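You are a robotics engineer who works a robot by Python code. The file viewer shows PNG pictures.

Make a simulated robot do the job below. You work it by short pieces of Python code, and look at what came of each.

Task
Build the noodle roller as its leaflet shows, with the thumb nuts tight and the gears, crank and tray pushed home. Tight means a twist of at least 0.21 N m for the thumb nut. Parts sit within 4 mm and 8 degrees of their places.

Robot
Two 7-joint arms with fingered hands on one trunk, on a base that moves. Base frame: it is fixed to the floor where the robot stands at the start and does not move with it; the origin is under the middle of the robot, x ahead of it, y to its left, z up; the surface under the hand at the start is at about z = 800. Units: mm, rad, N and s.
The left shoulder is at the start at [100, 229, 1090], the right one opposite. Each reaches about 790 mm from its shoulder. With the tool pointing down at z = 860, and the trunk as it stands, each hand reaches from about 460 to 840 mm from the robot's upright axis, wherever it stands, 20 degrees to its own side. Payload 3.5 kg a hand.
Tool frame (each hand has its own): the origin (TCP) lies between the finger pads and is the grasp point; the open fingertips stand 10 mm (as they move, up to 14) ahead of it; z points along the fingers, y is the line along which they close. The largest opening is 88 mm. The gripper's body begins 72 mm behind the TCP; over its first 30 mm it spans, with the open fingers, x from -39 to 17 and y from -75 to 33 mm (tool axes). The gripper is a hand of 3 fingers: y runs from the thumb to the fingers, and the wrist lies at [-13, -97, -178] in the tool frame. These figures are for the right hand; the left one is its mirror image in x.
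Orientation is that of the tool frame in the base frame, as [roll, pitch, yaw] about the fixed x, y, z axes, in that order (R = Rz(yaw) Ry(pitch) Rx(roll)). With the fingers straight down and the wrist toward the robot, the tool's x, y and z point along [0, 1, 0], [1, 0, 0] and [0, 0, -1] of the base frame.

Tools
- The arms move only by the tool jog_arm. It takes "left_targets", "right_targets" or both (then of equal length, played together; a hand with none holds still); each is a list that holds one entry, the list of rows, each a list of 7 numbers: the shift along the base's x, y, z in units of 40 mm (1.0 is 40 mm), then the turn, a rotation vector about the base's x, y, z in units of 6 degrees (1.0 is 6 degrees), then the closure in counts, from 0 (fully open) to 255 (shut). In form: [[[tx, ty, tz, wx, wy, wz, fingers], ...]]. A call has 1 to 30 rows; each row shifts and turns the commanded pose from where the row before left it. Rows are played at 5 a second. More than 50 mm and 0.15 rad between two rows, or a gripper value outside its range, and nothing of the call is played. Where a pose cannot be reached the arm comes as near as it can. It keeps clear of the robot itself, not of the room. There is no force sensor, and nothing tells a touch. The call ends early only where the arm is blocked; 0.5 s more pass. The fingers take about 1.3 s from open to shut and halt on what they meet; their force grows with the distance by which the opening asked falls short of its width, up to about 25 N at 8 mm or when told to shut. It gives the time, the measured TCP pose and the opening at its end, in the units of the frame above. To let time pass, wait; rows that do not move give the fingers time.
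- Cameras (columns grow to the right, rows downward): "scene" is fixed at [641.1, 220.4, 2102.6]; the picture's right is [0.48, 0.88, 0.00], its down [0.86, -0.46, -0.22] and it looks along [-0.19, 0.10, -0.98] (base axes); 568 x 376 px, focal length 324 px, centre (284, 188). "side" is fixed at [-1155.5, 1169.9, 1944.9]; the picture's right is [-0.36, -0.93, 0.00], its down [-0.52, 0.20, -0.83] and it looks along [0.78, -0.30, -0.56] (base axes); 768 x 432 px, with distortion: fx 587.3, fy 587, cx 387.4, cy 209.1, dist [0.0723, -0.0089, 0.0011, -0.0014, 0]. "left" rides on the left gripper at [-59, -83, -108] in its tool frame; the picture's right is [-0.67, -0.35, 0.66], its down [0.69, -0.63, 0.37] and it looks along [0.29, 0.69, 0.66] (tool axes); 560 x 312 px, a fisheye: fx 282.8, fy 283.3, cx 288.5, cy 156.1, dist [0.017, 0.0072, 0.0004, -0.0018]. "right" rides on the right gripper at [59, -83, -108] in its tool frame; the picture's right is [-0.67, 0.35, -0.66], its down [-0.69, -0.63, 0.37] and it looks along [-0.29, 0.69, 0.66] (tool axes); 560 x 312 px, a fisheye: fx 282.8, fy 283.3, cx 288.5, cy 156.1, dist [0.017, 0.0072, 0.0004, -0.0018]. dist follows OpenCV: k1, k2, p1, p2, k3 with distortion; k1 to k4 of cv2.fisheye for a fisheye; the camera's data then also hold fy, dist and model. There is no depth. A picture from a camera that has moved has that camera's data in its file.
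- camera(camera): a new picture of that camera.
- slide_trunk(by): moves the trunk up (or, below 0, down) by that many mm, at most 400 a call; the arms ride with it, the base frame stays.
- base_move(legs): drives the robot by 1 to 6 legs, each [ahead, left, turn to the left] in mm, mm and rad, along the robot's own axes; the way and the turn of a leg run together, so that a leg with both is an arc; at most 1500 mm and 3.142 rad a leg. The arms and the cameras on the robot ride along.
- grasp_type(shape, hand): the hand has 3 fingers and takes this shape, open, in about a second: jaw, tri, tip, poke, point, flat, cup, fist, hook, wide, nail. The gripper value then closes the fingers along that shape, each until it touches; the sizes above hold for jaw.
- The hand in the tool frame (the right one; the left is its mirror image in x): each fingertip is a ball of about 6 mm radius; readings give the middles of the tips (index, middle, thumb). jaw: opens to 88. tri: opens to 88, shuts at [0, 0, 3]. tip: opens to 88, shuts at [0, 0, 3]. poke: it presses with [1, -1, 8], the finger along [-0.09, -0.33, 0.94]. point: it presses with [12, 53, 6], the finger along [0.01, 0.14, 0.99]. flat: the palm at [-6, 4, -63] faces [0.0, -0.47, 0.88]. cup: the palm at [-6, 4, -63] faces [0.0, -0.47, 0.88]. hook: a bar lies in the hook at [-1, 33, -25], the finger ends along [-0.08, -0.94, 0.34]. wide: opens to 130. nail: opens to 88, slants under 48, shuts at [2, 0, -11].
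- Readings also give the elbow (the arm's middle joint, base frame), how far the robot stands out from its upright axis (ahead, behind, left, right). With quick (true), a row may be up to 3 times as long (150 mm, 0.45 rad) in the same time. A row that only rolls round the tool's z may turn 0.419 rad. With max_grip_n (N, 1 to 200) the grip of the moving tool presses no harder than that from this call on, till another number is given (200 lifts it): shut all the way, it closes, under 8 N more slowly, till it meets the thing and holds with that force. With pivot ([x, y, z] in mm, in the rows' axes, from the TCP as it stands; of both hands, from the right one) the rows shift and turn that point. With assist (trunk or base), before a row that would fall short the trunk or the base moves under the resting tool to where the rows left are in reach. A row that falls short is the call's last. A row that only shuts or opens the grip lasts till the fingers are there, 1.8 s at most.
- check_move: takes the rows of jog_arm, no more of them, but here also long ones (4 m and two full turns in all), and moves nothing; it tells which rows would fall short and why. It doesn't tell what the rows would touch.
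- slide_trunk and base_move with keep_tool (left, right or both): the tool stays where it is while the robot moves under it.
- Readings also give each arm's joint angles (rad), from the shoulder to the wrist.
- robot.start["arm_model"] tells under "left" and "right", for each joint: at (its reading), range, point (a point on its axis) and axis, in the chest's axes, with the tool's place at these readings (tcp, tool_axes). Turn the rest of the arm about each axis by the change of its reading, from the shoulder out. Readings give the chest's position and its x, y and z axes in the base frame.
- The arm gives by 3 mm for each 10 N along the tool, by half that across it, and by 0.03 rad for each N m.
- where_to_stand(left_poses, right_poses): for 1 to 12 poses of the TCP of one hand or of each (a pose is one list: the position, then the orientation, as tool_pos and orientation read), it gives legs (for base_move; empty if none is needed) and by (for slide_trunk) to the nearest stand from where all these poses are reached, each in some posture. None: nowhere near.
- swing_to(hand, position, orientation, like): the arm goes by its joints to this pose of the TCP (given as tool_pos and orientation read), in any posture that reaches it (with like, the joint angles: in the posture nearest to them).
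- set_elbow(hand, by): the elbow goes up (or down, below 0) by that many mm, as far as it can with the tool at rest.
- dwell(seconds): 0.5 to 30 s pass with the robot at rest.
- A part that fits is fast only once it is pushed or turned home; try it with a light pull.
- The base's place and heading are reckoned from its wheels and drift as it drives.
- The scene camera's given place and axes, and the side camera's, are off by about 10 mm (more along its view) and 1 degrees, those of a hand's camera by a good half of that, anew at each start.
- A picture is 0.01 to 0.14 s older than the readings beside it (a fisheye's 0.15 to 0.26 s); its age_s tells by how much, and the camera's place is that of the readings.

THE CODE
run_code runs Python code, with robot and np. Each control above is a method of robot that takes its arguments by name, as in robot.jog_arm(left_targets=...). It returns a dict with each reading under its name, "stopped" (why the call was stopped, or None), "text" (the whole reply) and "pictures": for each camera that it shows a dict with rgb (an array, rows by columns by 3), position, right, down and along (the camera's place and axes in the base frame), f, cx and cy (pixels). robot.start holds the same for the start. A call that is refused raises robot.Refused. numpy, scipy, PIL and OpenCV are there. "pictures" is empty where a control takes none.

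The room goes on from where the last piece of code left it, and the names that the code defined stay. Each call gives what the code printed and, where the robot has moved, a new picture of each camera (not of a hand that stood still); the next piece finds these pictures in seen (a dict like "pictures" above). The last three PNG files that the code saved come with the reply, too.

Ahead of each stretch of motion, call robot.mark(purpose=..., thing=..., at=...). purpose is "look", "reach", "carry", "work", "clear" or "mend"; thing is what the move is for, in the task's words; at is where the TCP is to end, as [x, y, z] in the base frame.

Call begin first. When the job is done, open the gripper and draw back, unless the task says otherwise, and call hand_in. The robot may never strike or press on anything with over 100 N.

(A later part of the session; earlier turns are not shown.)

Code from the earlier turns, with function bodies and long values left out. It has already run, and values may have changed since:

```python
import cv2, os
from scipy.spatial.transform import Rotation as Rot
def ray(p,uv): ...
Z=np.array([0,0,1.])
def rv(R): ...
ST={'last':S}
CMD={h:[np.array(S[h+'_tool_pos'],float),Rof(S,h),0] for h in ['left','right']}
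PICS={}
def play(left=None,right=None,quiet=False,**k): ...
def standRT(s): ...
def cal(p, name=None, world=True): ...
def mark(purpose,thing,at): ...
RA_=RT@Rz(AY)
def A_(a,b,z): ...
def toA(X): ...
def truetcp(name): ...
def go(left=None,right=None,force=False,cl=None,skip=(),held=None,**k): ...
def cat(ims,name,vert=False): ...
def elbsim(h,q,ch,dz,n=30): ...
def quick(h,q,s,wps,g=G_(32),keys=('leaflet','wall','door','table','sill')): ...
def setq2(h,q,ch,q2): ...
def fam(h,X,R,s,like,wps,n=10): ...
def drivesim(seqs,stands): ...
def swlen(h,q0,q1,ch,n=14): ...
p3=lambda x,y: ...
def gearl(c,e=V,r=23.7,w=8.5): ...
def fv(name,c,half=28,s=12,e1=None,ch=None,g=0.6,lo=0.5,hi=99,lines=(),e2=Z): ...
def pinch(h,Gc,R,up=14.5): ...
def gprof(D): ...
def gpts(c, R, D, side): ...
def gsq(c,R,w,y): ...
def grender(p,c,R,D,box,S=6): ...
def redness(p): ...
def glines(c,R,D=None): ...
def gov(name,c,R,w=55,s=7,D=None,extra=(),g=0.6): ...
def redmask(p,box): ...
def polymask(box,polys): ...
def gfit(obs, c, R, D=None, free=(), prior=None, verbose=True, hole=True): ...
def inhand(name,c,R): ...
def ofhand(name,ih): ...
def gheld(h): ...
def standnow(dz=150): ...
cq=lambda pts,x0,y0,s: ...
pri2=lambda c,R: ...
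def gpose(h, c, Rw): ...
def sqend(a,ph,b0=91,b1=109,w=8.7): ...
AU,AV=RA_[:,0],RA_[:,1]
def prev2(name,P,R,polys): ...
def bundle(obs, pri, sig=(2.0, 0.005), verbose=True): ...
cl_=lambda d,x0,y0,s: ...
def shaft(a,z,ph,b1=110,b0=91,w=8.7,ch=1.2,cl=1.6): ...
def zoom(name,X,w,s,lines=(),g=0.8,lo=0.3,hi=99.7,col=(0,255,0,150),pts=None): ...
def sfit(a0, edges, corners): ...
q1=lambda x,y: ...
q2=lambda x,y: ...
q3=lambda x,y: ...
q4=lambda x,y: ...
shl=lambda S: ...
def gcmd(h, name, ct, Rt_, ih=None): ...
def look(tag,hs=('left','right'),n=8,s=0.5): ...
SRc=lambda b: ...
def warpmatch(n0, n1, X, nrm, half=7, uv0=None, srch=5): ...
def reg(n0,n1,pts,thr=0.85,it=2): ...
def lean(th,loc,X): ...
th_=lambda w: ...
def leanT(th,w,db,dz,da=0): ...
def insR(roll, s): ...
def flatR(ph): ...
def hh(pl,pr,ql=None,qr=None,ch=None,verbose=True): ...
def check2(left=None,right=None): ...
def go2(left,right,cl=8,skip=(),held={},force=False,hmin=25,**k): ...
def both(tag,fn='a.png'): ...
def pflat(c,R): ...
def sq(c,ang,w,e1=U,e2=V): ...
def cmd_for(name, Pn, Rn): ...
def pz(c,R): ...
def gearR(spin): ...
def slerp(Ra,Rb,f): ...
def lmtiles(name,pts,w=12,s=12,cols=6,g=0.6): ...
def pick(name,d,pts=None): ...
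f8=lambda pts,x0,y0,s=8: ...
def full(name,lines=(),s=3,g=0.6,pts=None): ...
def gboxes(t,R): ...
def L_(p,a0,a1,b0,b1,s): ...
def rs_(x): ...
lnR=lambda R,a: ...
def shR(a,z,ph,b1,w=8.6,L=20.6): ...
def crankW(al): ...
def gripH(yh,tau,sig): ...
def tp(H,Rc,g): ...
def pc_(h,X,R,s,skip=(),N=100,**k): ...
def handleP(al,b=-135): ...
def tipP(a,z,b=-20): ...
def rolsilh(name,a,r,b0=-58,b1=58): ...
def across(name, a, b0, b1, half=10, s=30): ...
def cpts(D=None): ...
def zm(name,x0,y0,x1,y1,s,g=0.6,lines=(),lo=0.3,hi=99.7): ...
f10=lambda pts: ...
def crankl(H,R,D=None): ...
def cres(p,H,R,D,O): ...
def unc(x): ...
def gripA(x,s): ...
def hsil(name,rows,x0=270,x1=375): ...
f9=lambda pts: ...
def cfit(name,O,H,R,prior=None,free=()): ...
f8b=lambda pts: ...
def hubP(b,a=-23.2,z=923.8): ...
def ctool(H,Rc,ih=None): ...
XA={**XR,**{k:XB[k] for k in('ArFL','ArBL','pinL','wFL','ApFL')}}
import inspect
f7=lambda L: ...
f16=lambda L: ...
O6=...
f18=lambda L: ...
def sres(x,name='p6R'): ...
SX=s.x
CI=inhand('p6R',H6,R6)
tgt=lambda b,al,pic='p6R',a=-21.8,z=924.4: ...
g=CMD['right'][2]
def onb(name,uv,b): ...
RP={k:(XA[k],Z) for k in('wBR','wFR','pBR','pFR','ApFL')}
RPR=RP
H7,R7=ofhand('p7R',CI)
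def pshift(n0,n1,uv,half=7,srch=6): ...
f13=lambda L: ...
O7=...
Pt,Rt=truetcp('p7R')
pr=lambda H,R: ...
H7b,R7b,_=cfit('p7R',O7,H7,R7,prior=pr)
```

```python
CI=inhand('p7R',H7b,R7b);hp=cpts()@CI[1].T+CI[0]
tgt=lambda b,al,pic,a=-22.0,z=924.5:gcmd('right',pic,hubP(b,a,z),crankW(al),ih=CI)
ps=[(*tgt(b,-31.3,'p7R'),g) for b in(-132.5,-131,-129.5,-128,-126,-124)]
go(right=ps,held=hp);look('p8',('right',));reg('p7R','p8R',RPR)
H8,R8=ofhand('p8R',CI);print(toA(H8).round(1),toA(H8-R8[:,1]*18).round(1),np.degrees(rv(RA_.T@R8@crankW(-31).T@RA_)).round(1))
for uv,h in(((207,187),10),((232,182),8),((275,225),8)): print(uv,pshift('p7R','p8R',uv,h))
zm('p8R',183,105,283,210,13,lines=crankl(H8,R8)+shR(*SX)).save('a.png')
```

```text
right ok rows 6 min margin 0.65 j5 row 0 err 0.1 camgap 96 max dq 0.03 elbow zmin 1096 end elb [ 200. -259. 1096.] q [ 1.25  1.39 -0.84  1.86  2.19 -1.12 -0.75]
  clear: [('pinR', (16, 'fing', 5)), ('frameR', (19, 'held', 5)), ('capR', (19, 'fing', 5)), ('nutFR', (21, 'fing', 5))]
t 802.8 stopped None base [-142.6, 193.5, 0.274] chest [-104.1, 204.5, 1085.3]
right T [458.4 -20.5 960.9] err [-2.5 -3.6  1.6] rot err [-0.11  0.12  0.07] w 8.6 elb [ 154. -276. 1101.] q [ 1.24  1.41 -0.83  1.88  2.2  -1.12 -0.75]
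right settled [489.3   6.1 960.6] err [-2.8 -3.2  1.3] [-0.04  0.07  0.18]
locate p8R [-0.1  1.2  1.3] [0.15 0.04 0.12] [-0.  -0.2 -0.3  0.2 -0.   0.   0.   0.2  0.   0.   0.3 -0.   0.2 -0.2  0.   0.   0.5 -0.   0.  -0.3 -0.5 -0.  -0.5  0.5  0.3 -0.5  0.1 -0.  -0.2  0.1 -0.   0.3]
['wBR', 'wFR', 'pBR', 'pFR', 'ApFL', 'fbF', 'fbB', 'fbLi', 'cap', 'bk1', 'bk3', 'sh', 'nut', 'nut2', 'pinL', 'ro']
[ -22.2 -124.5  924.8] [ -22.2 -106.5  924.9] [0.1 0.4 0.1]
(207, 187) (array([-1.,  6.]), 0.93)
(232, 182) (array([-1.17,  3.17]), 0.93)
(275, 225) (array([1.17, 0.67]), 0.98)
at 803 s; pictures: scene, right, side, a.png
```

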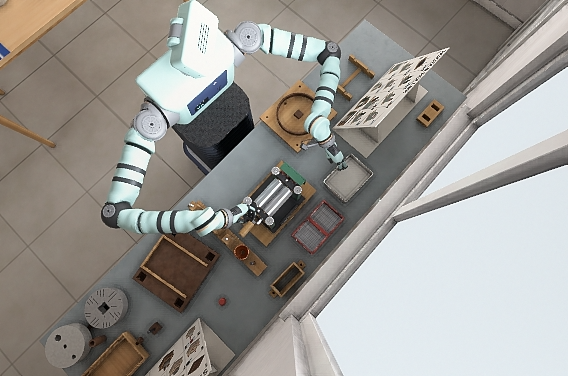

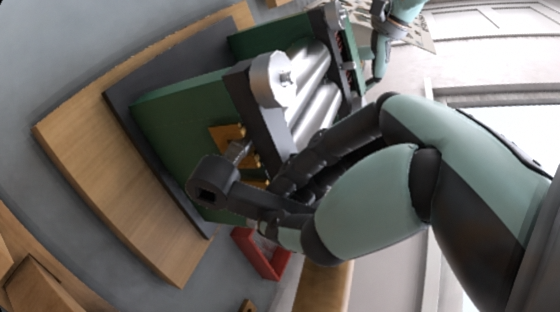

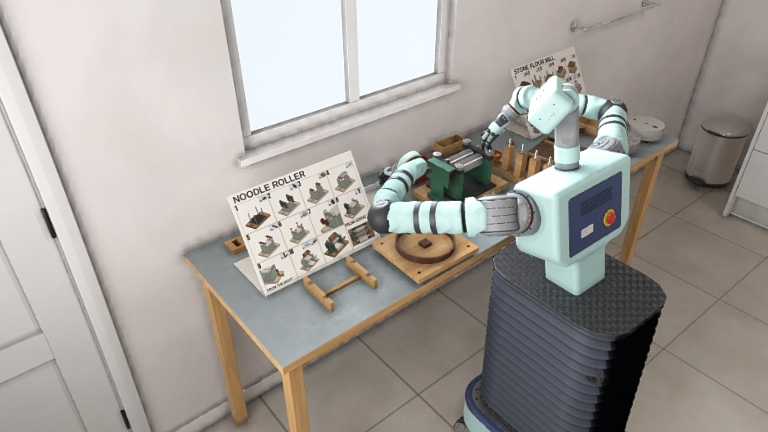

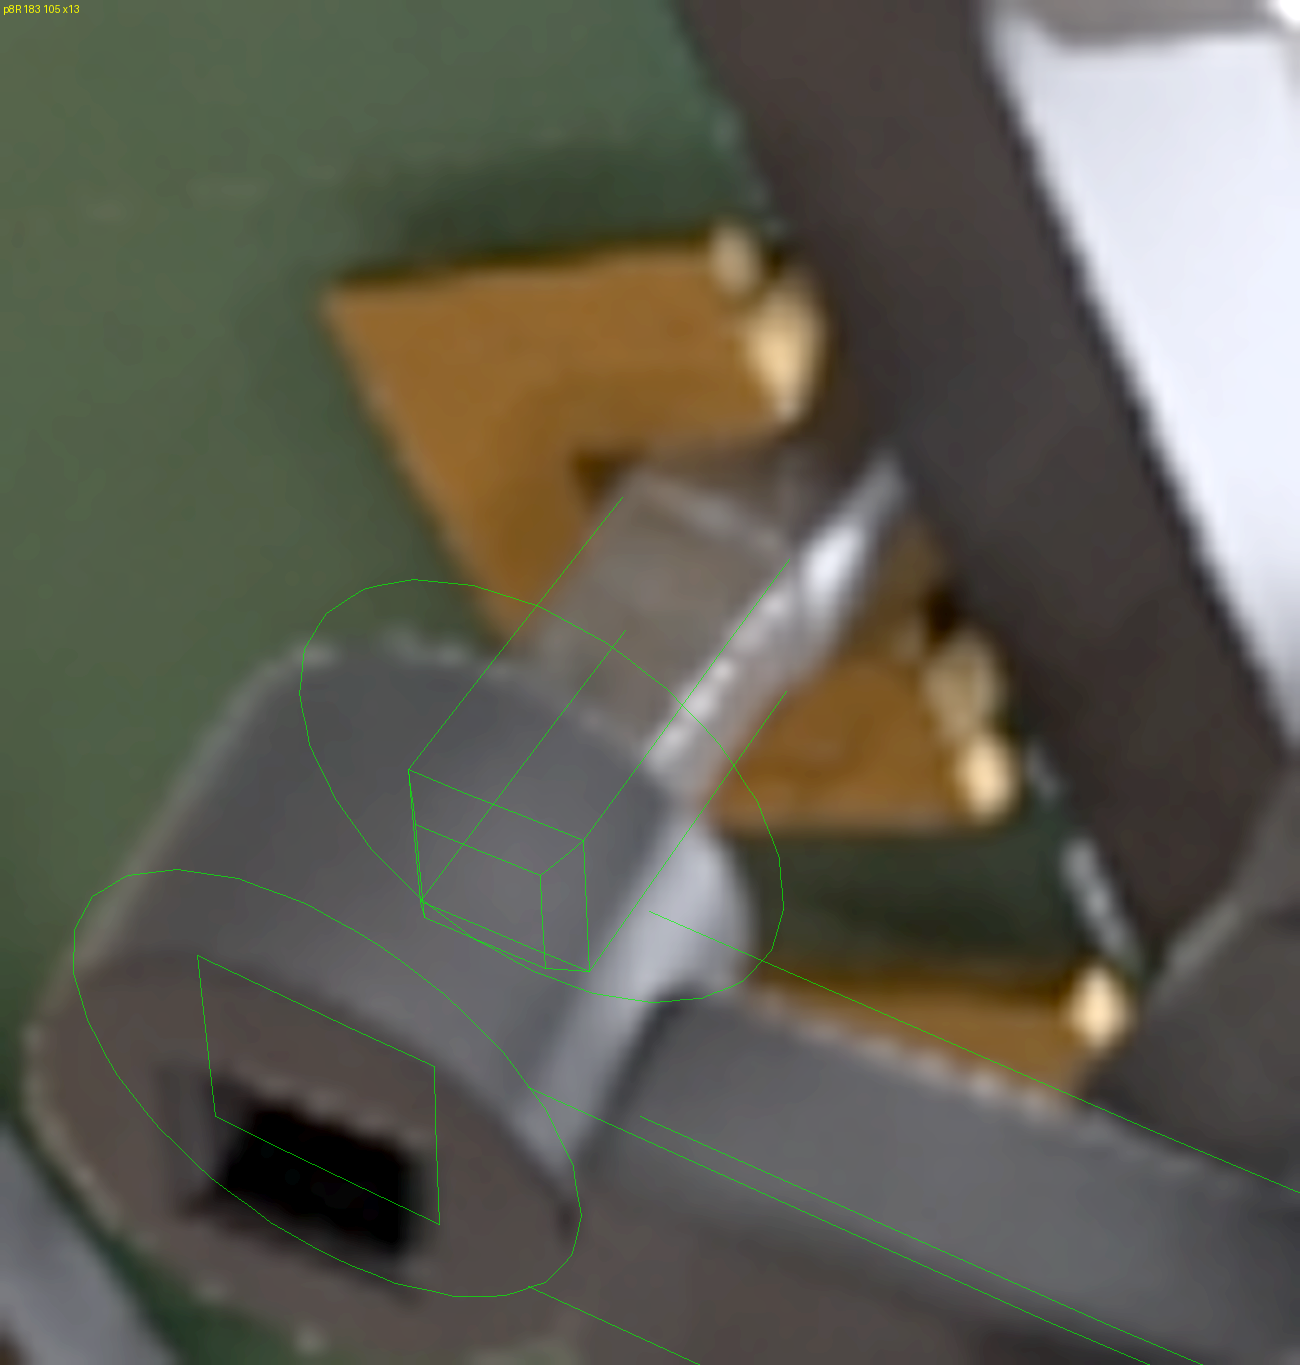

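```python
zm('p8R',180,135,260,215,16).save('a.png')
zm('p8R',180,100,380,312,7,lines=crankl(H8,R8)).save('b.png')
```

```text
at 803 s; pictures: a.png, b.png
```

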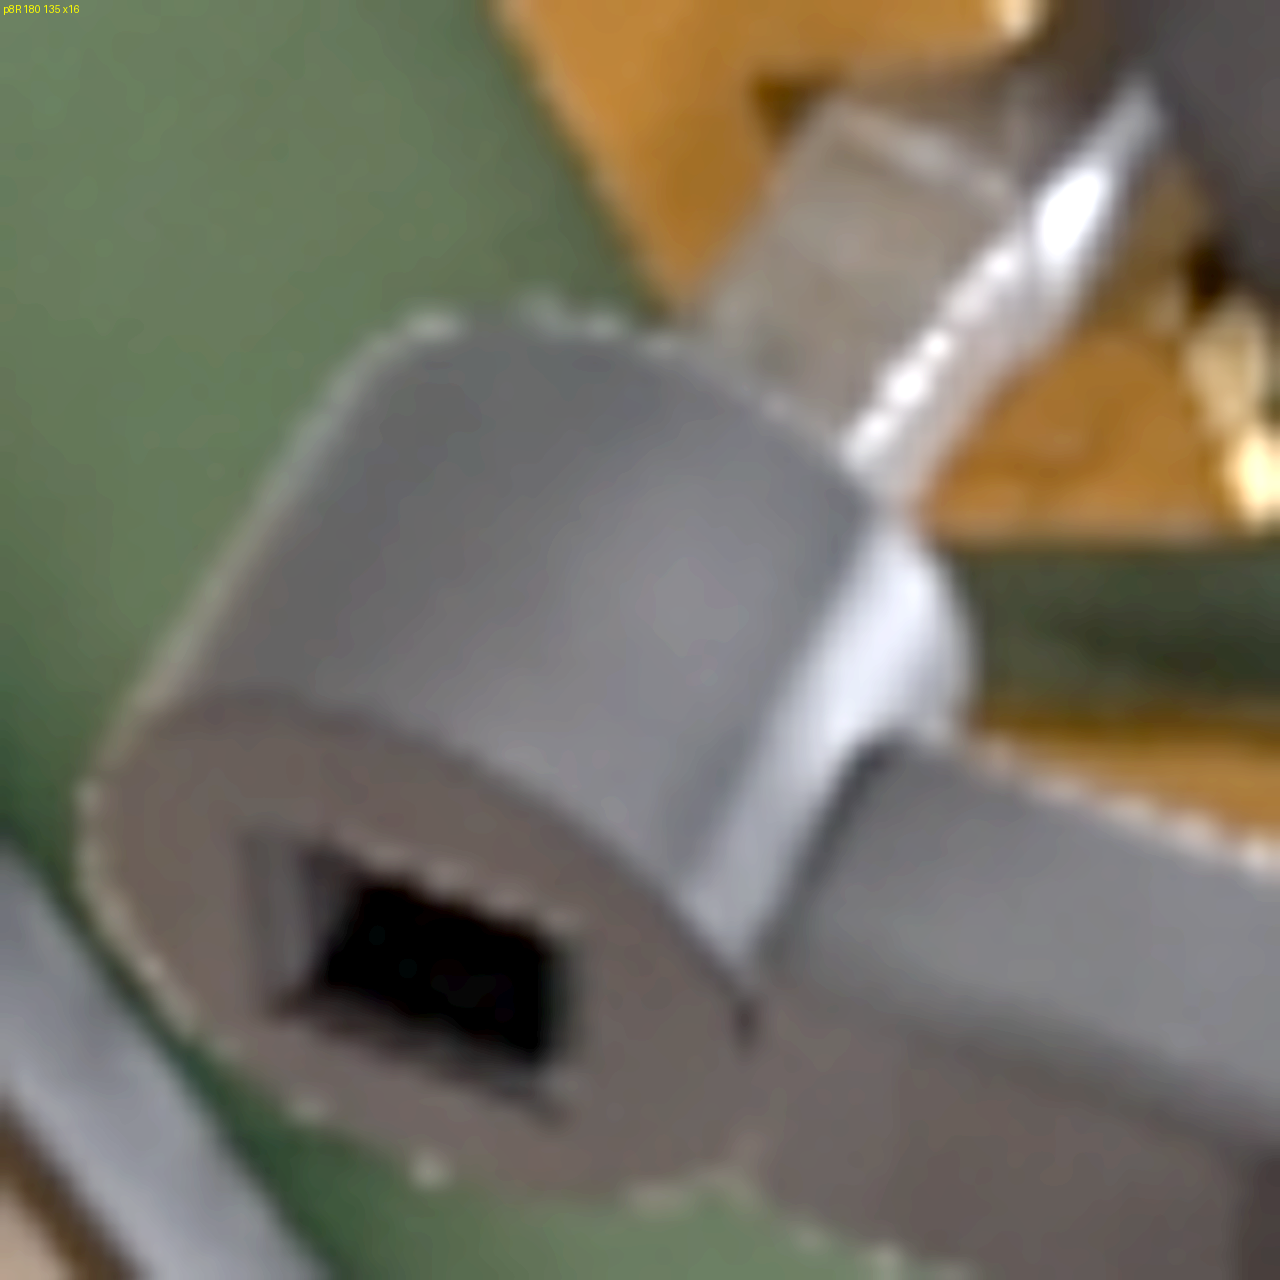

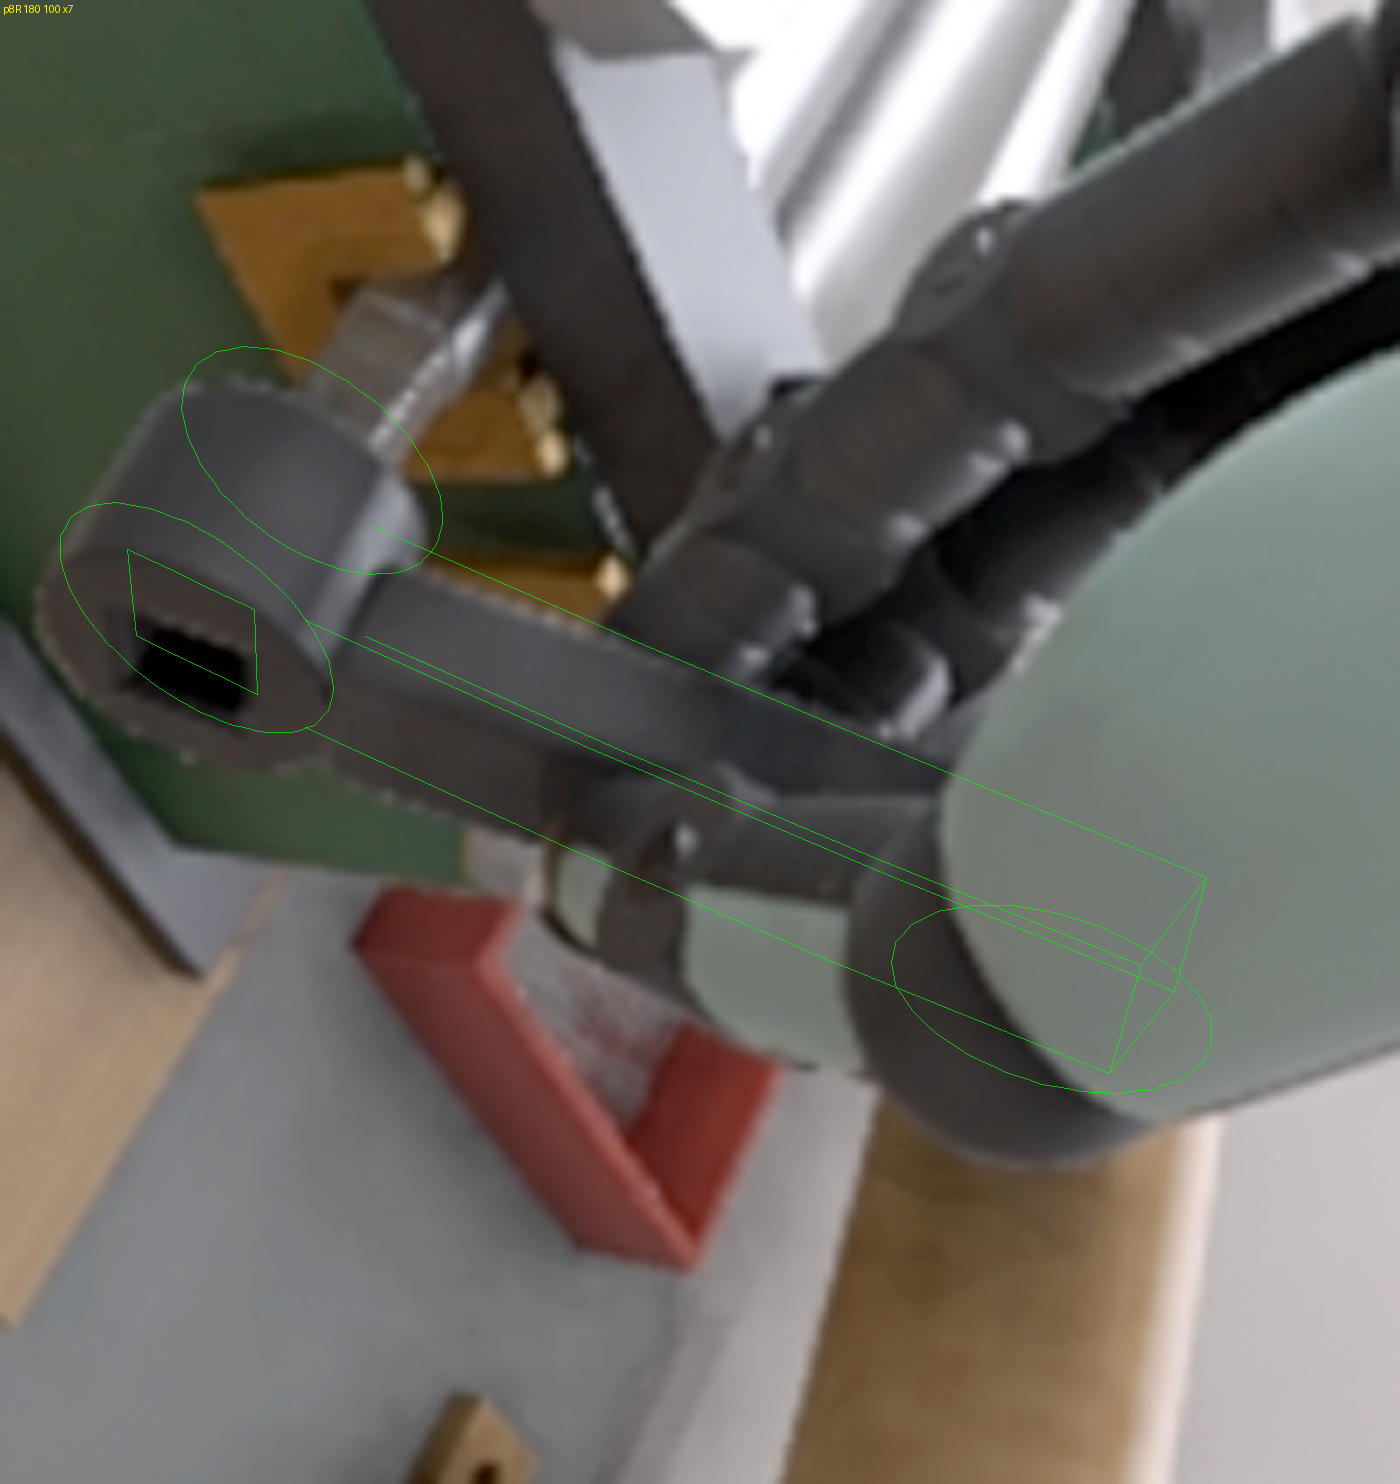

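```python
ff=lambda L,s,o:(np.array(L,float)+.5)/s-.5+o
f=lambda L:ff(L,16,[180,135])
O8=dict(outer=f([(80,830),(100,765),(170,708),(260,692),(380,720),(500,780),(620,865),(720,970),(755,1040),(660,1205),(560,1205),(430,1170),(300,1110),(190,1030),(110,925)]),
inner=f([(420,318),(500,305),(600,318),(700,358),(790,415),(880,495),(940,575),(972,660)]),sil=f([(130,715),(240,540),(350,375)]),sq=f([(245,822),(572,925),(572,1125),(265,1010)]),
ati=f([(990,752),(1130,805),(1265,850)]),abo=np.vstack([f([(790,1220),(890,1260)]),f7([(400,800),(500,835)])]),ato=f([(830,985),(1050,1070),(1220,1130)]),
hl=f7([(882,1110),(830,1300),(785,1470)]),hr=f7([(1222,1130),(1165,1470)]))
Pt,Rt=truetcp('p8R')
for nm,pr in(('free',None),('pinch',lambda H,R:[((H+R@[37,-5,0]-Pt)@Rt[:,1]-0.1)/0.3])):
    H8b,R8b,_=cfit('p8R',O8,H8,R8,prior=pr);print(nm,toA(H8b).round(1),toA(H8b-R8b[:,1]*18).round(1),np.degrees(rv(RA_.T@R8b@crankW(-31).T@RA_)).round(1),'pinch y',((H8b+R8b@[37,-5,0]-Pt)@Rt[:,1]).round(2))
zm('p8R',180,135,260,215,16,lines=crankl(H8b,R8b)+shR(-21.3,924.7,31,-110.5)+[[H8b-R8b[:,1]*18+R8b@[i*5.5,0,j*5.5] for i,j in((1,1),(1,-1),(-1,-1),(-1,1),(1,1))]]).save('a.png')
zm('p8R',180,100,380,312,7,lines=crankl(H8b,R8b)).save('b.png')
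```

```text
cfit d [ 1.72  4.47 -1.   -1.01 -0.9  -6.36] rms 0.82 sd [0.14 0.2  0.33 0.5  0.64 0.31]
free [ -22.1 -128.9  926.8] [ -22.9 -111.1  925. ] [-5.9  1.3  2.6] pinch y -0.15
cfit d [ 1.69  4.4  -0.89 -1.04 -0.97 -6.46] rms 0.81 sd [0.12 0.16 0.27 0.5  0.59 0.25]
pinch [ -22.  -128.9  926.7] [ -22.9 -111.   924.9] [-6.   1.4  2.6] pinch y -0.03
at 803 s; pictures: a.png, b.png
```

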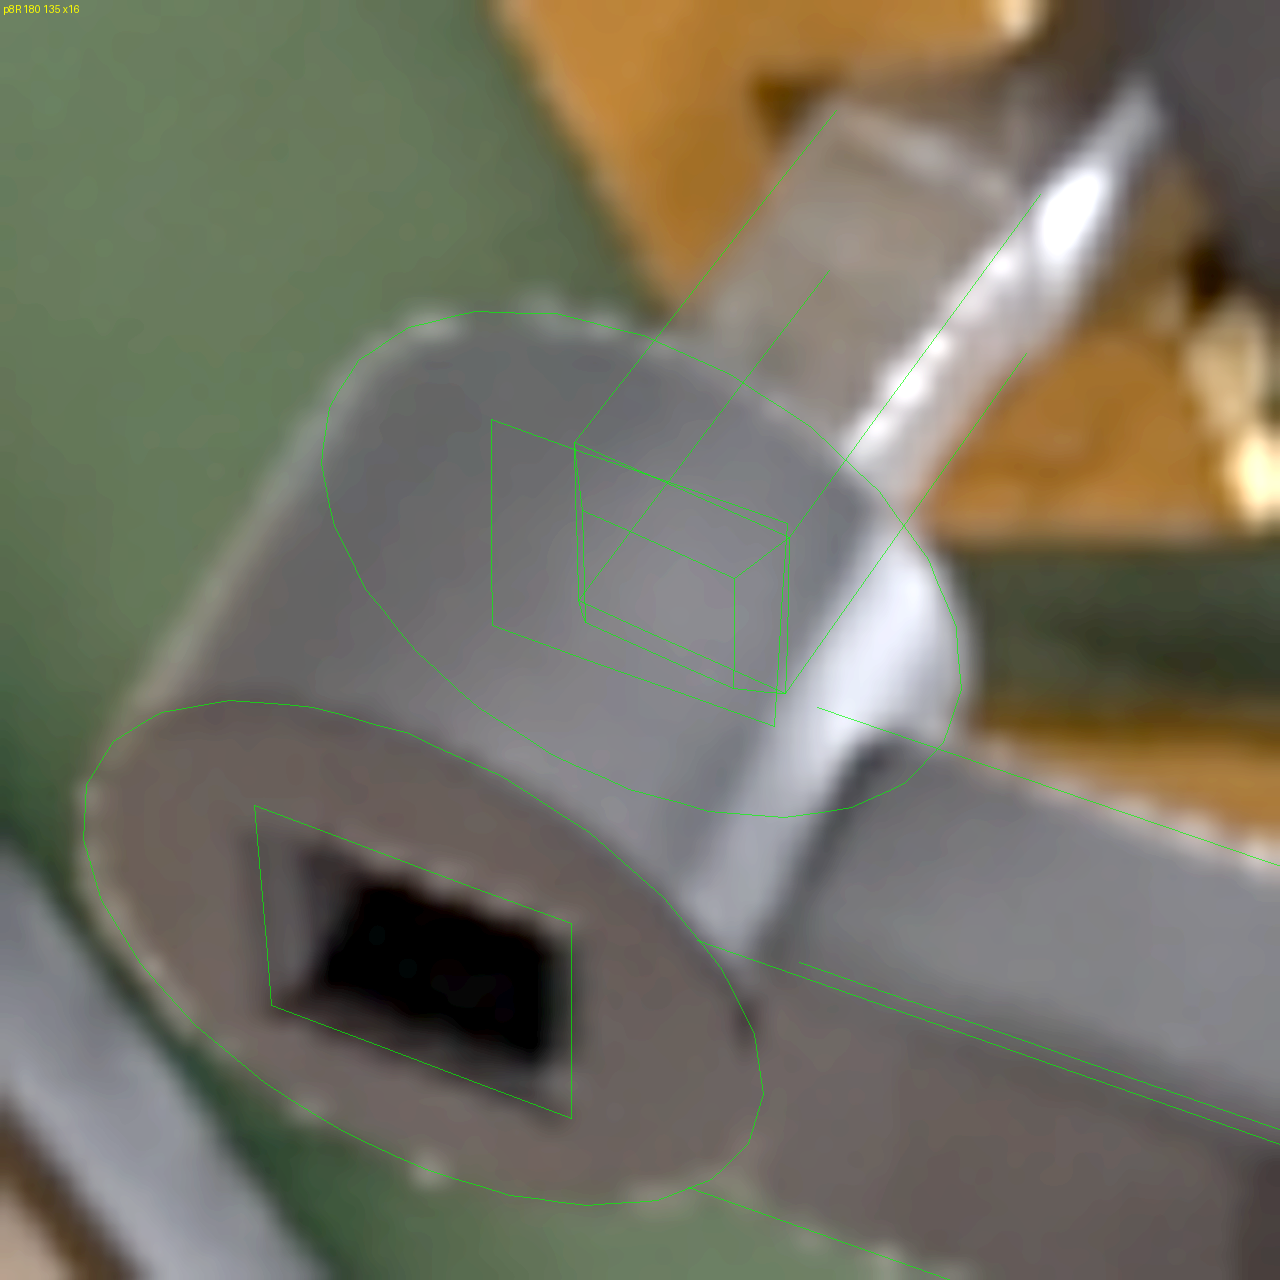

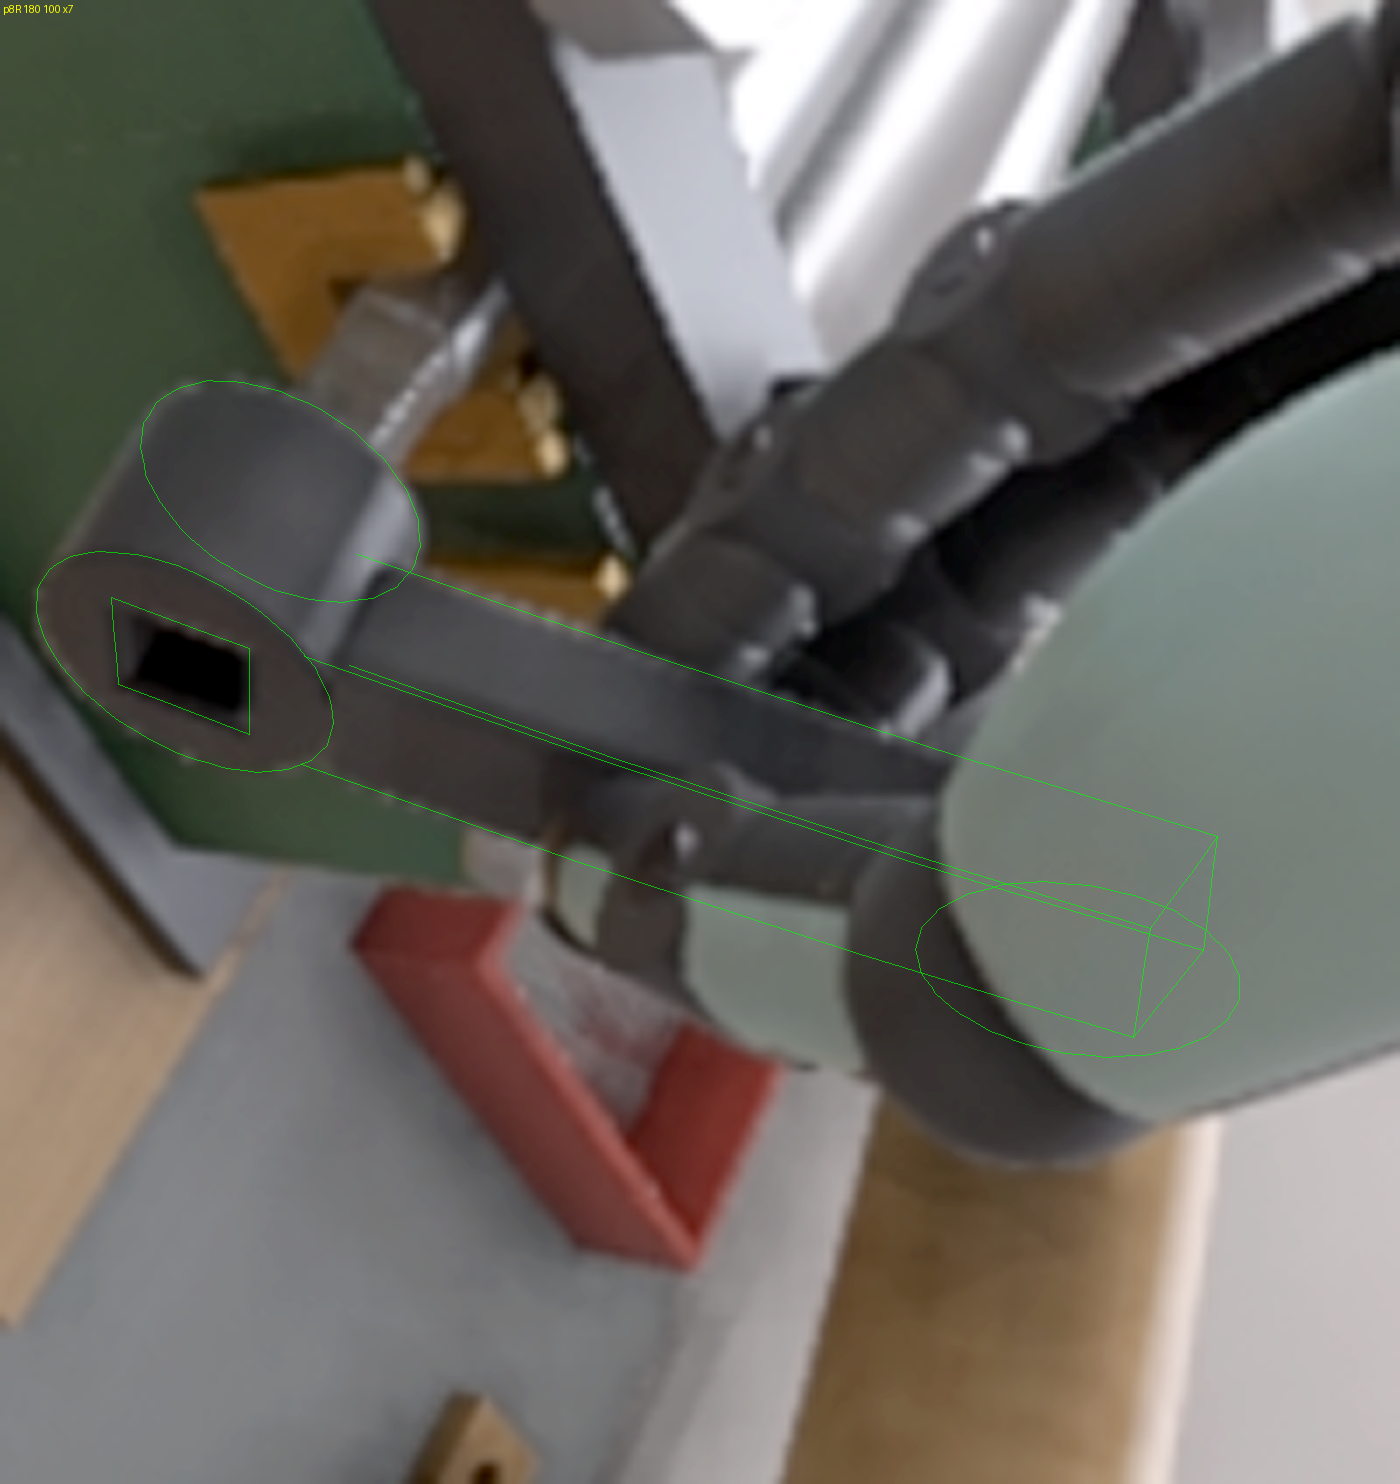

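```python
Rs=standRT(ST['stand'])[0];xc=Rs.T@crankW(-31)[:,0];bv=Rs.T@AV;tc=Rs.T@(AU*0.857-Z*0.515)
P,R,_=CMD['right']
ps=[(P+xc*x+bv*b,R,g) for x,b in((0.6,-1.5),(1.4,-2),(1.5,-1),(1.4,0))]
play(right=ps);look('p9',('right',));reg('p8R','p9R',RPR)
H9,R9=ofhand('p9R',CI);print(toA(H9).round(1),toA(H9-R9[:,1]*18).round(1),np.degrees(rv(RA_.T@R9@crankW(-31).T@RA_)).round(1))
zm('p9R',180,135,260,215,16).save('b.png')
zm('p9R',180,100,380,312,7,lines=crankl(H9,R9)).save('a.png')
```

```text
t 804.2 stopped None base [-142.6, 193.5, 0.274] chest [-104.1, 204.5, 1085.3]
right T [459.1 -20.9 961.2] err [-2.5 -4.   0.7] rot err [-0.11  0.12  0.07] w 8.7 elb [ 156. -276. 1100.] q [ 1.24  1.41 -0.83  1.88  2.2  -1.12 -0.75]
right settled [491.7   5.1 962.1] err [-1.1 -4.2  1.7] [0.02 0.03 0.03]
locate p9R [-1.3  1.6  0.2] [ 0.2   0.01 -0.05] [ 0.  -0.   0.1 -0.1  0.  -0.   0.1 -0.  -0.   0.   0.  -0.   0.3  0.2 -0.   0.   0.1 -0.   0.1  0.2 -2.5  0.2 -0.2  0.7  0.1 -0.   0.3 -0.   0.  -1.8 -0.1  0.  -0.1
 -0.2]
['wBR', 'wFR', 'pBR', 'pFR', 'ApFL', 'fbF', 'fbB', 'fbLi', 'cap', 'bk1', 'bk2', 'sh', 'nut', 'nut2', 'pin', 'pinL', 'ro']
[ -21.2 -124.8  925.1] [ -21.3 -106.8  925.2] [0.1 0.4 0.2]
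at 805 s; pictures: scene, side, b.png, a.png
```

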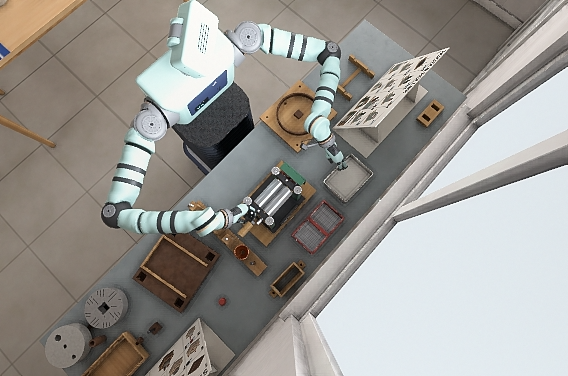

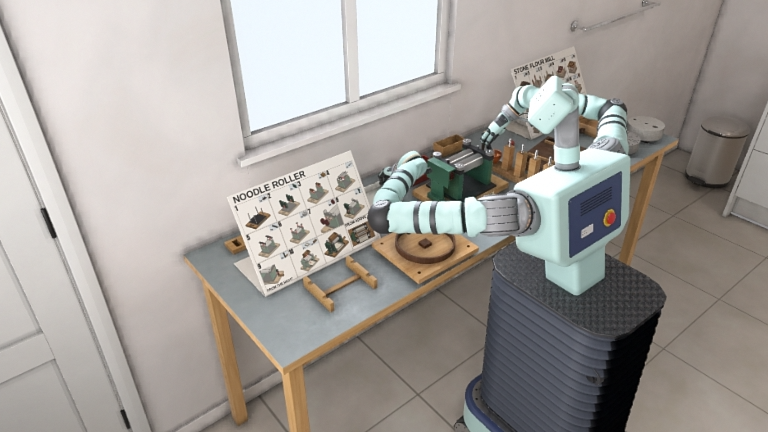

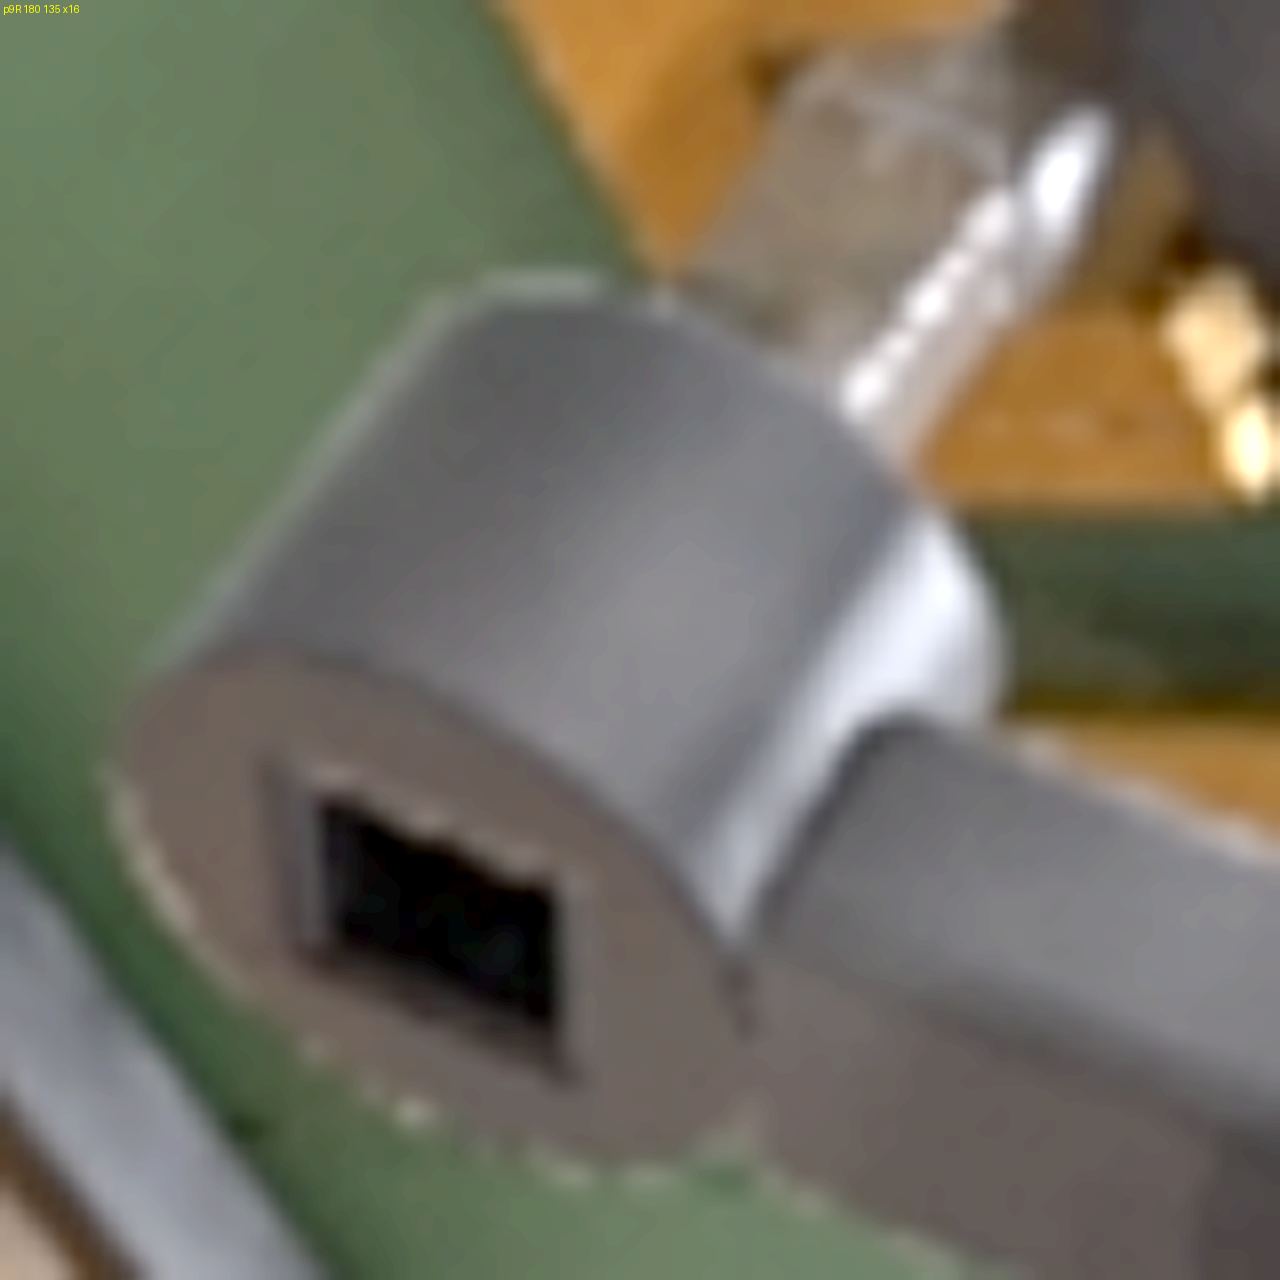

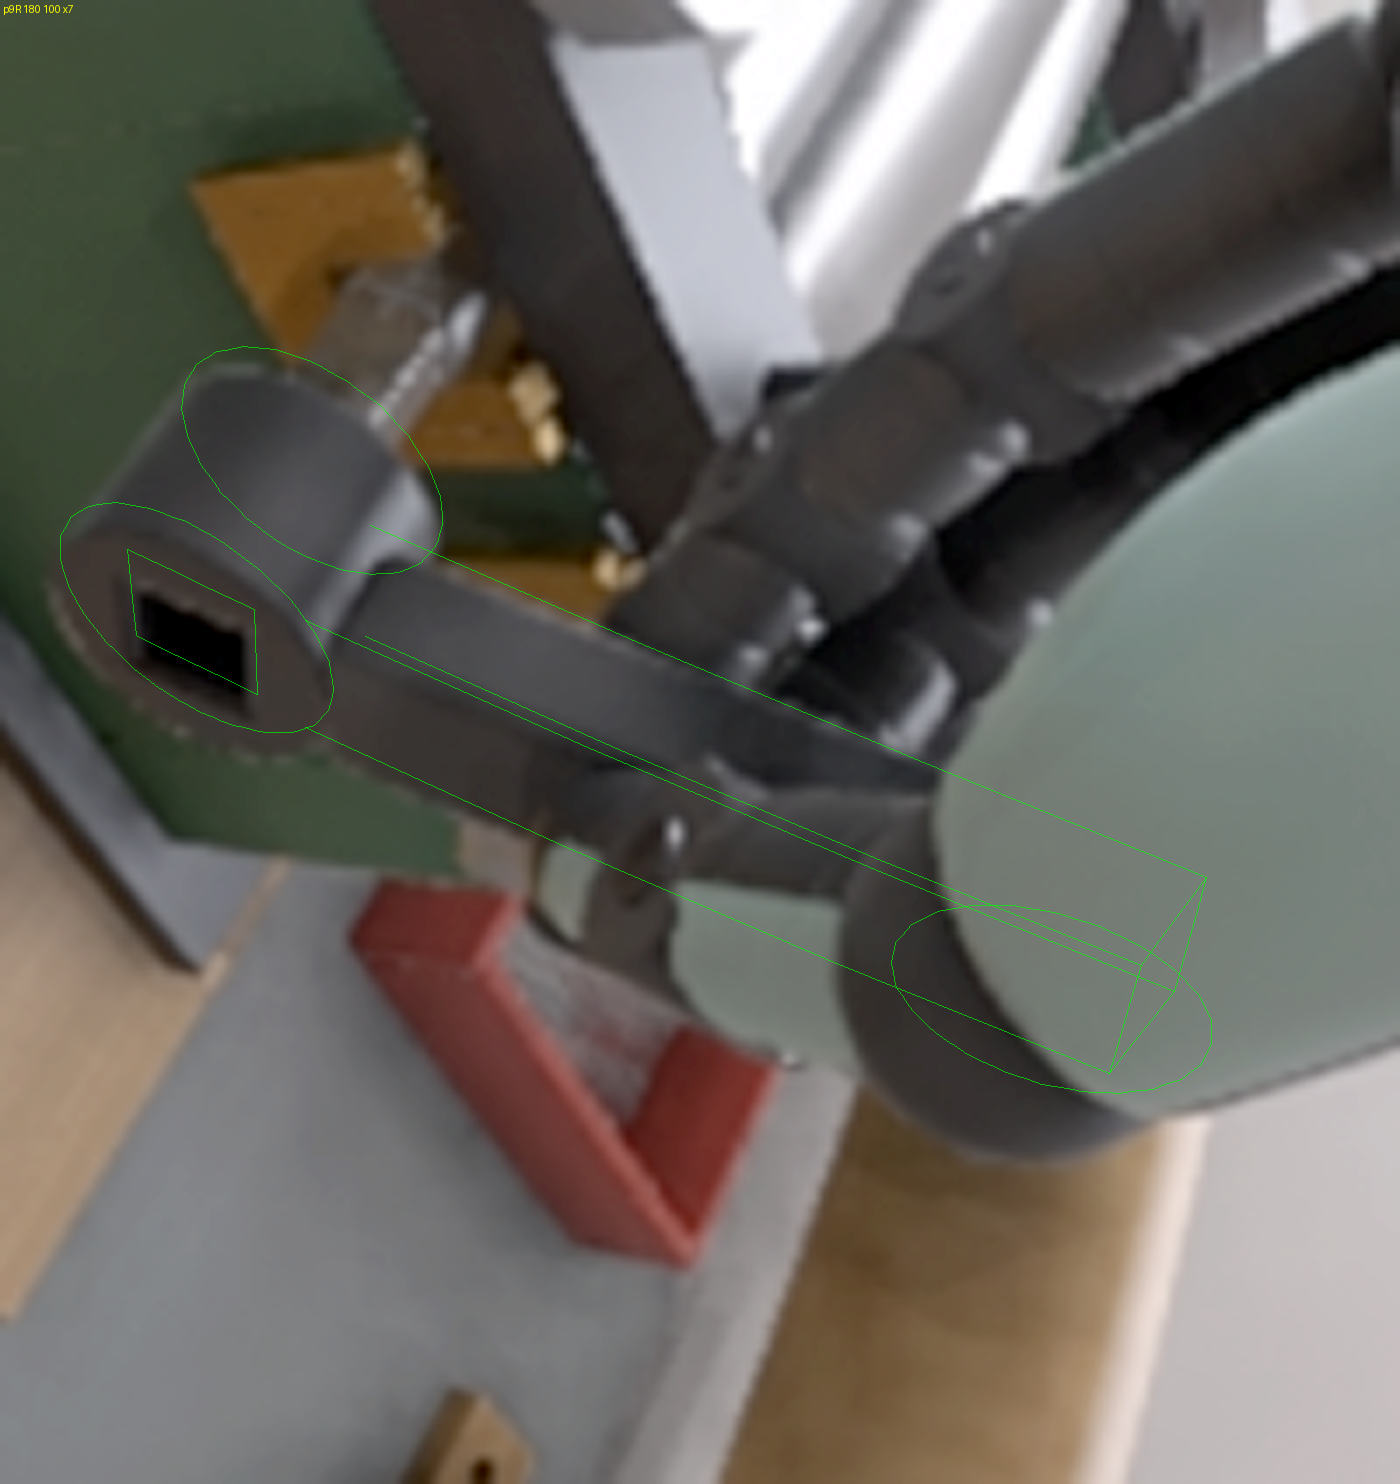

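```python
O9=dict(outer=f([(105,770),(130,695),(200,645),(280,645),(400,680),(520,745),(630,835),(720,940),(755,1030),(660,1180),(570,1180),(410,1115),(310,1050),(200,960),(125,860)]),
inner=f([(450,285),(540,268),(610,275),(700,312),(800,375),(900,465),(970,560),(1003,660)]),sil=f([(160,655),(280,490),(400,330)]),sq=f([(265,750),(578,880),(580,1085),(285,950)]),
ati=f([(1030,735),(1160,790),(1265,835)]),abo=np.vstack([f([(810,1195),(930,1250)]),f7([(420,808),(490,835)])]),ato=f([(830,950),(1050,1045),(1220,1115)]),
hl=f7([(857,1105),(790,1290),(722,1470)]),hr=f7([(1208,1130),(1122,1470)]))
def refit(nm,O,H,R,al=-31):
    Pt,Rt=truetcp(nm);H2,R2,_=cfit(nm,O,H,R,prior=lambda H,R:[((H+R@[37,-5,0]-Pt)@Rt[:,1]-0.1)/0.3])
    print(toA(H2).round(1),toA(H2-R2[:,1]*18).round(1),np.degrees(rv(RA_.T@R2@crankW(al).T@RA_)).round(1),'pinch y',((H2+R2@[37,-5,0]-Pt)@Rt[:,1]).round(2));return H2,R2
H9b,R9b=refit('p9R',O9,H9,R9)
mouth=lambda H,R:[[H-R[:,1]*18+R@[i*5.5,0,j*5.5] for i,j in((1,1),(1,-1),(-1,-1),(-1,1),(1,1))]]
zm('p9R',180,135,260,215,16,lines=crankl(H9b,R9b)+shR(-21.3,924.7,31,-110.5)+mouth(H9b,R9b)).save('a.png')
```

```text
cfit d [ 0.73  2.31 -0.35 -1.12  0.57 -2.45] rms 1.06 sd [0.13 0.19 0.31 0.52 0.62 0.3 ]
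[ -21.2 -127.1  925.9] [ -21.3 -109.2  925.1] [-2.6 -0.2  0.5] pinch y -0.48
at 805 s; pictures: a.png
```

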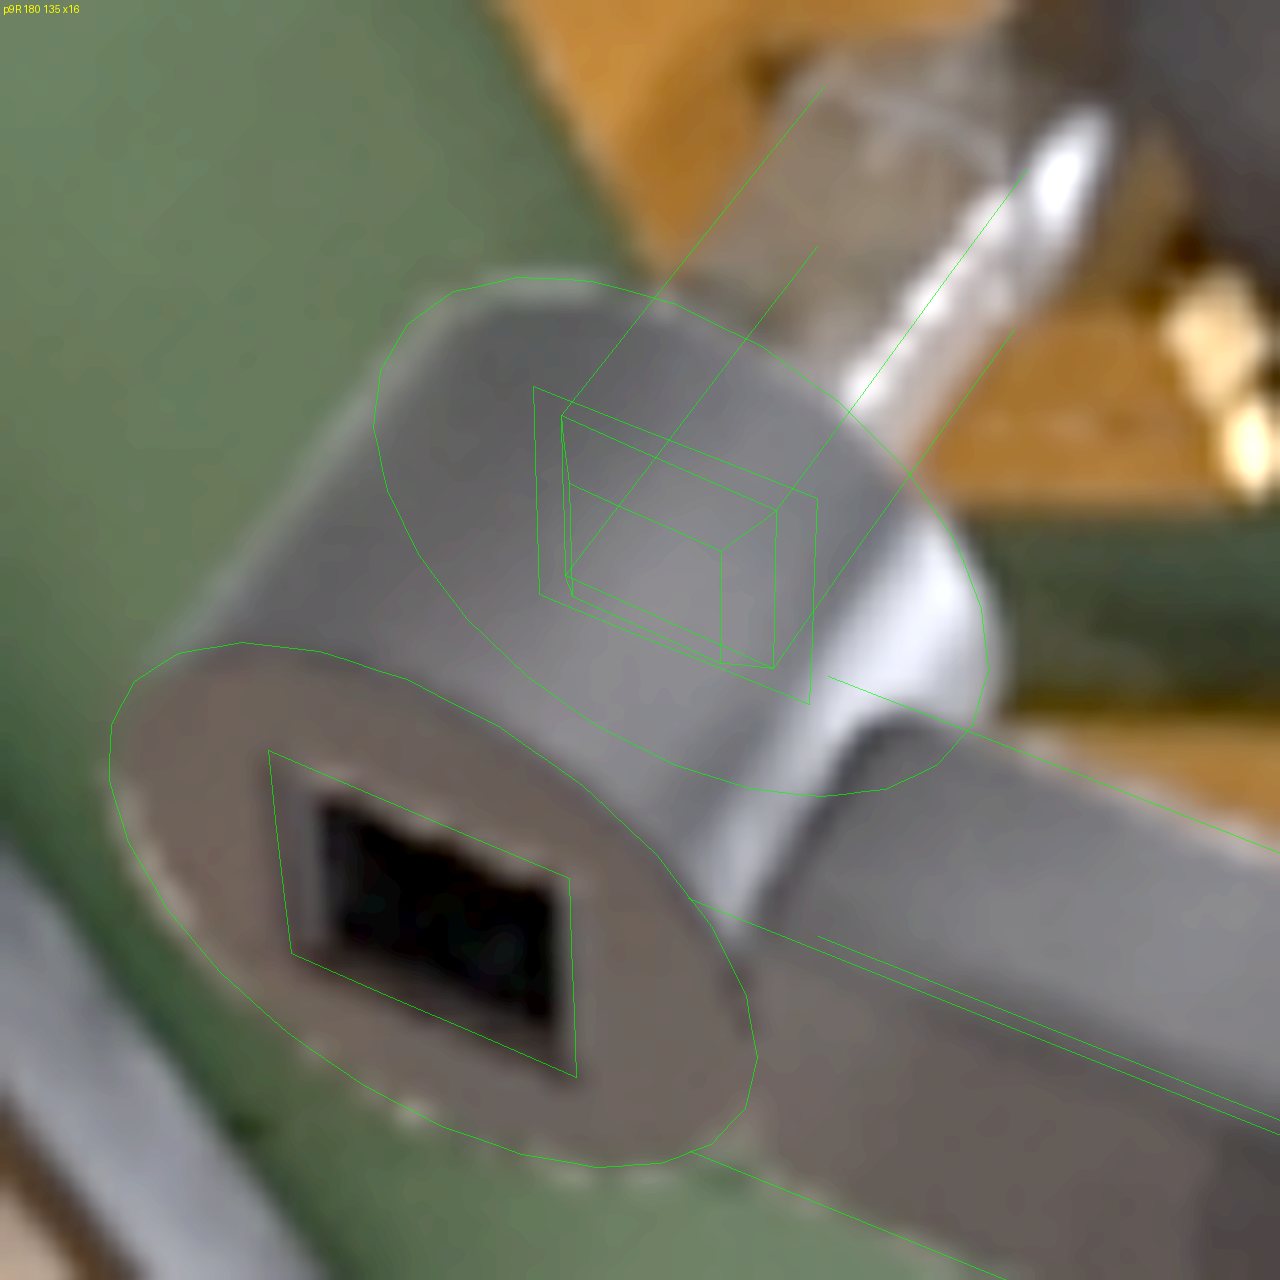

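```python
def arc(pic,dal,db=0,dx=0,ax=(-21.3,925.0)):
    # turn the hand about the shaft axis by dal (to the front), from the command of picture pic
    Pt,Rt=truetcp(pic);c=A_(ax[0],-120,ax[1]);Q=Rot.from_rotvec(-AV*np.radians(dal)).as_matrix();ra=Pt-c;ra-=AV*(ra@AV);ra/=np.linalg.norm(ra)
    return (*cmd_for(pic,c+Q@(Pt-c+ra*dx)+AV*db,Q@Rt),CMD['right'][2])
Q=Rot.from_rotvec(-AV*np.radians(5)).as_matrix();print(np.abs(Q@crankW(-31)-crankW(-26)).max())
mark('work','crank',tgt(-107,-24,'p9R')[0])
ps=[arc('p9R',d,b) for d,b in((1,0.4),(2.3,0.8),(3.6,1),(5,1.2))]
play(right=ps);look('p10',('right',));reg('p9R','p10R',RPR)
H10,R10=ofhand('p10R',CI);print(toA(H10).round(1),toA(H10-R10[:,1]*18).round(1),np.degrees(rv(RA_.T@R10@crankW(-31).T@RA_)).round(1))
zm('p10R',180,135,260,215,16,lines=crankl(H10,R10)).save('b.png')
zm('p10R',180,100,380,312,7).save('a.png')
```

```text
1.1102230246251565e-16
t 805.9 stopped None base [-142.6, 193.5, 0.274] chest [-104.2, 204.4, 1085.3]
right T [456.  -20.4 962.7] err [-2.4 -4.7  0.9] rot err [ 0.18 -0.04  0.17] w 8.7 elb [ 143. -284. 1102.] q [ 1.18  1.45 -0.8   1.96  2.11 -1.01 -0.78]
right settled [487.4   6.8 962.9] err [-2.1 -3.7  1.1] [ 0.07 -0.06  0.12]
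locate p10R [-1.3  1.1 -0.9] [-0.01  0.15  0.02] [-0.1  0.4  0.2  0.6 -0.1  0.2  0.3 -0.1  0.  -0.1 -0.6 -0.1 -0.  -0.1  0.6 -0.1  0.3  0.4 -3.  -0.8  0.3 -0.  -0.9 -0.3  0.7 -0.  -0.1 -0. ]
['wBR', 'wFR', 'pBR', 'pFR', 'fbF', 'fbB', 'fbLi', 'cap', 'bk1', 'bk2', 'nut', 'nut2', 'pinL', 'ro']
[ -21.7 -123.4  924. ] [ -21.8 -105.4  924.1] [ 0.3 -4.9  0.2]
at 806 s; pictures: scene, right, side, b.png, a.png
```

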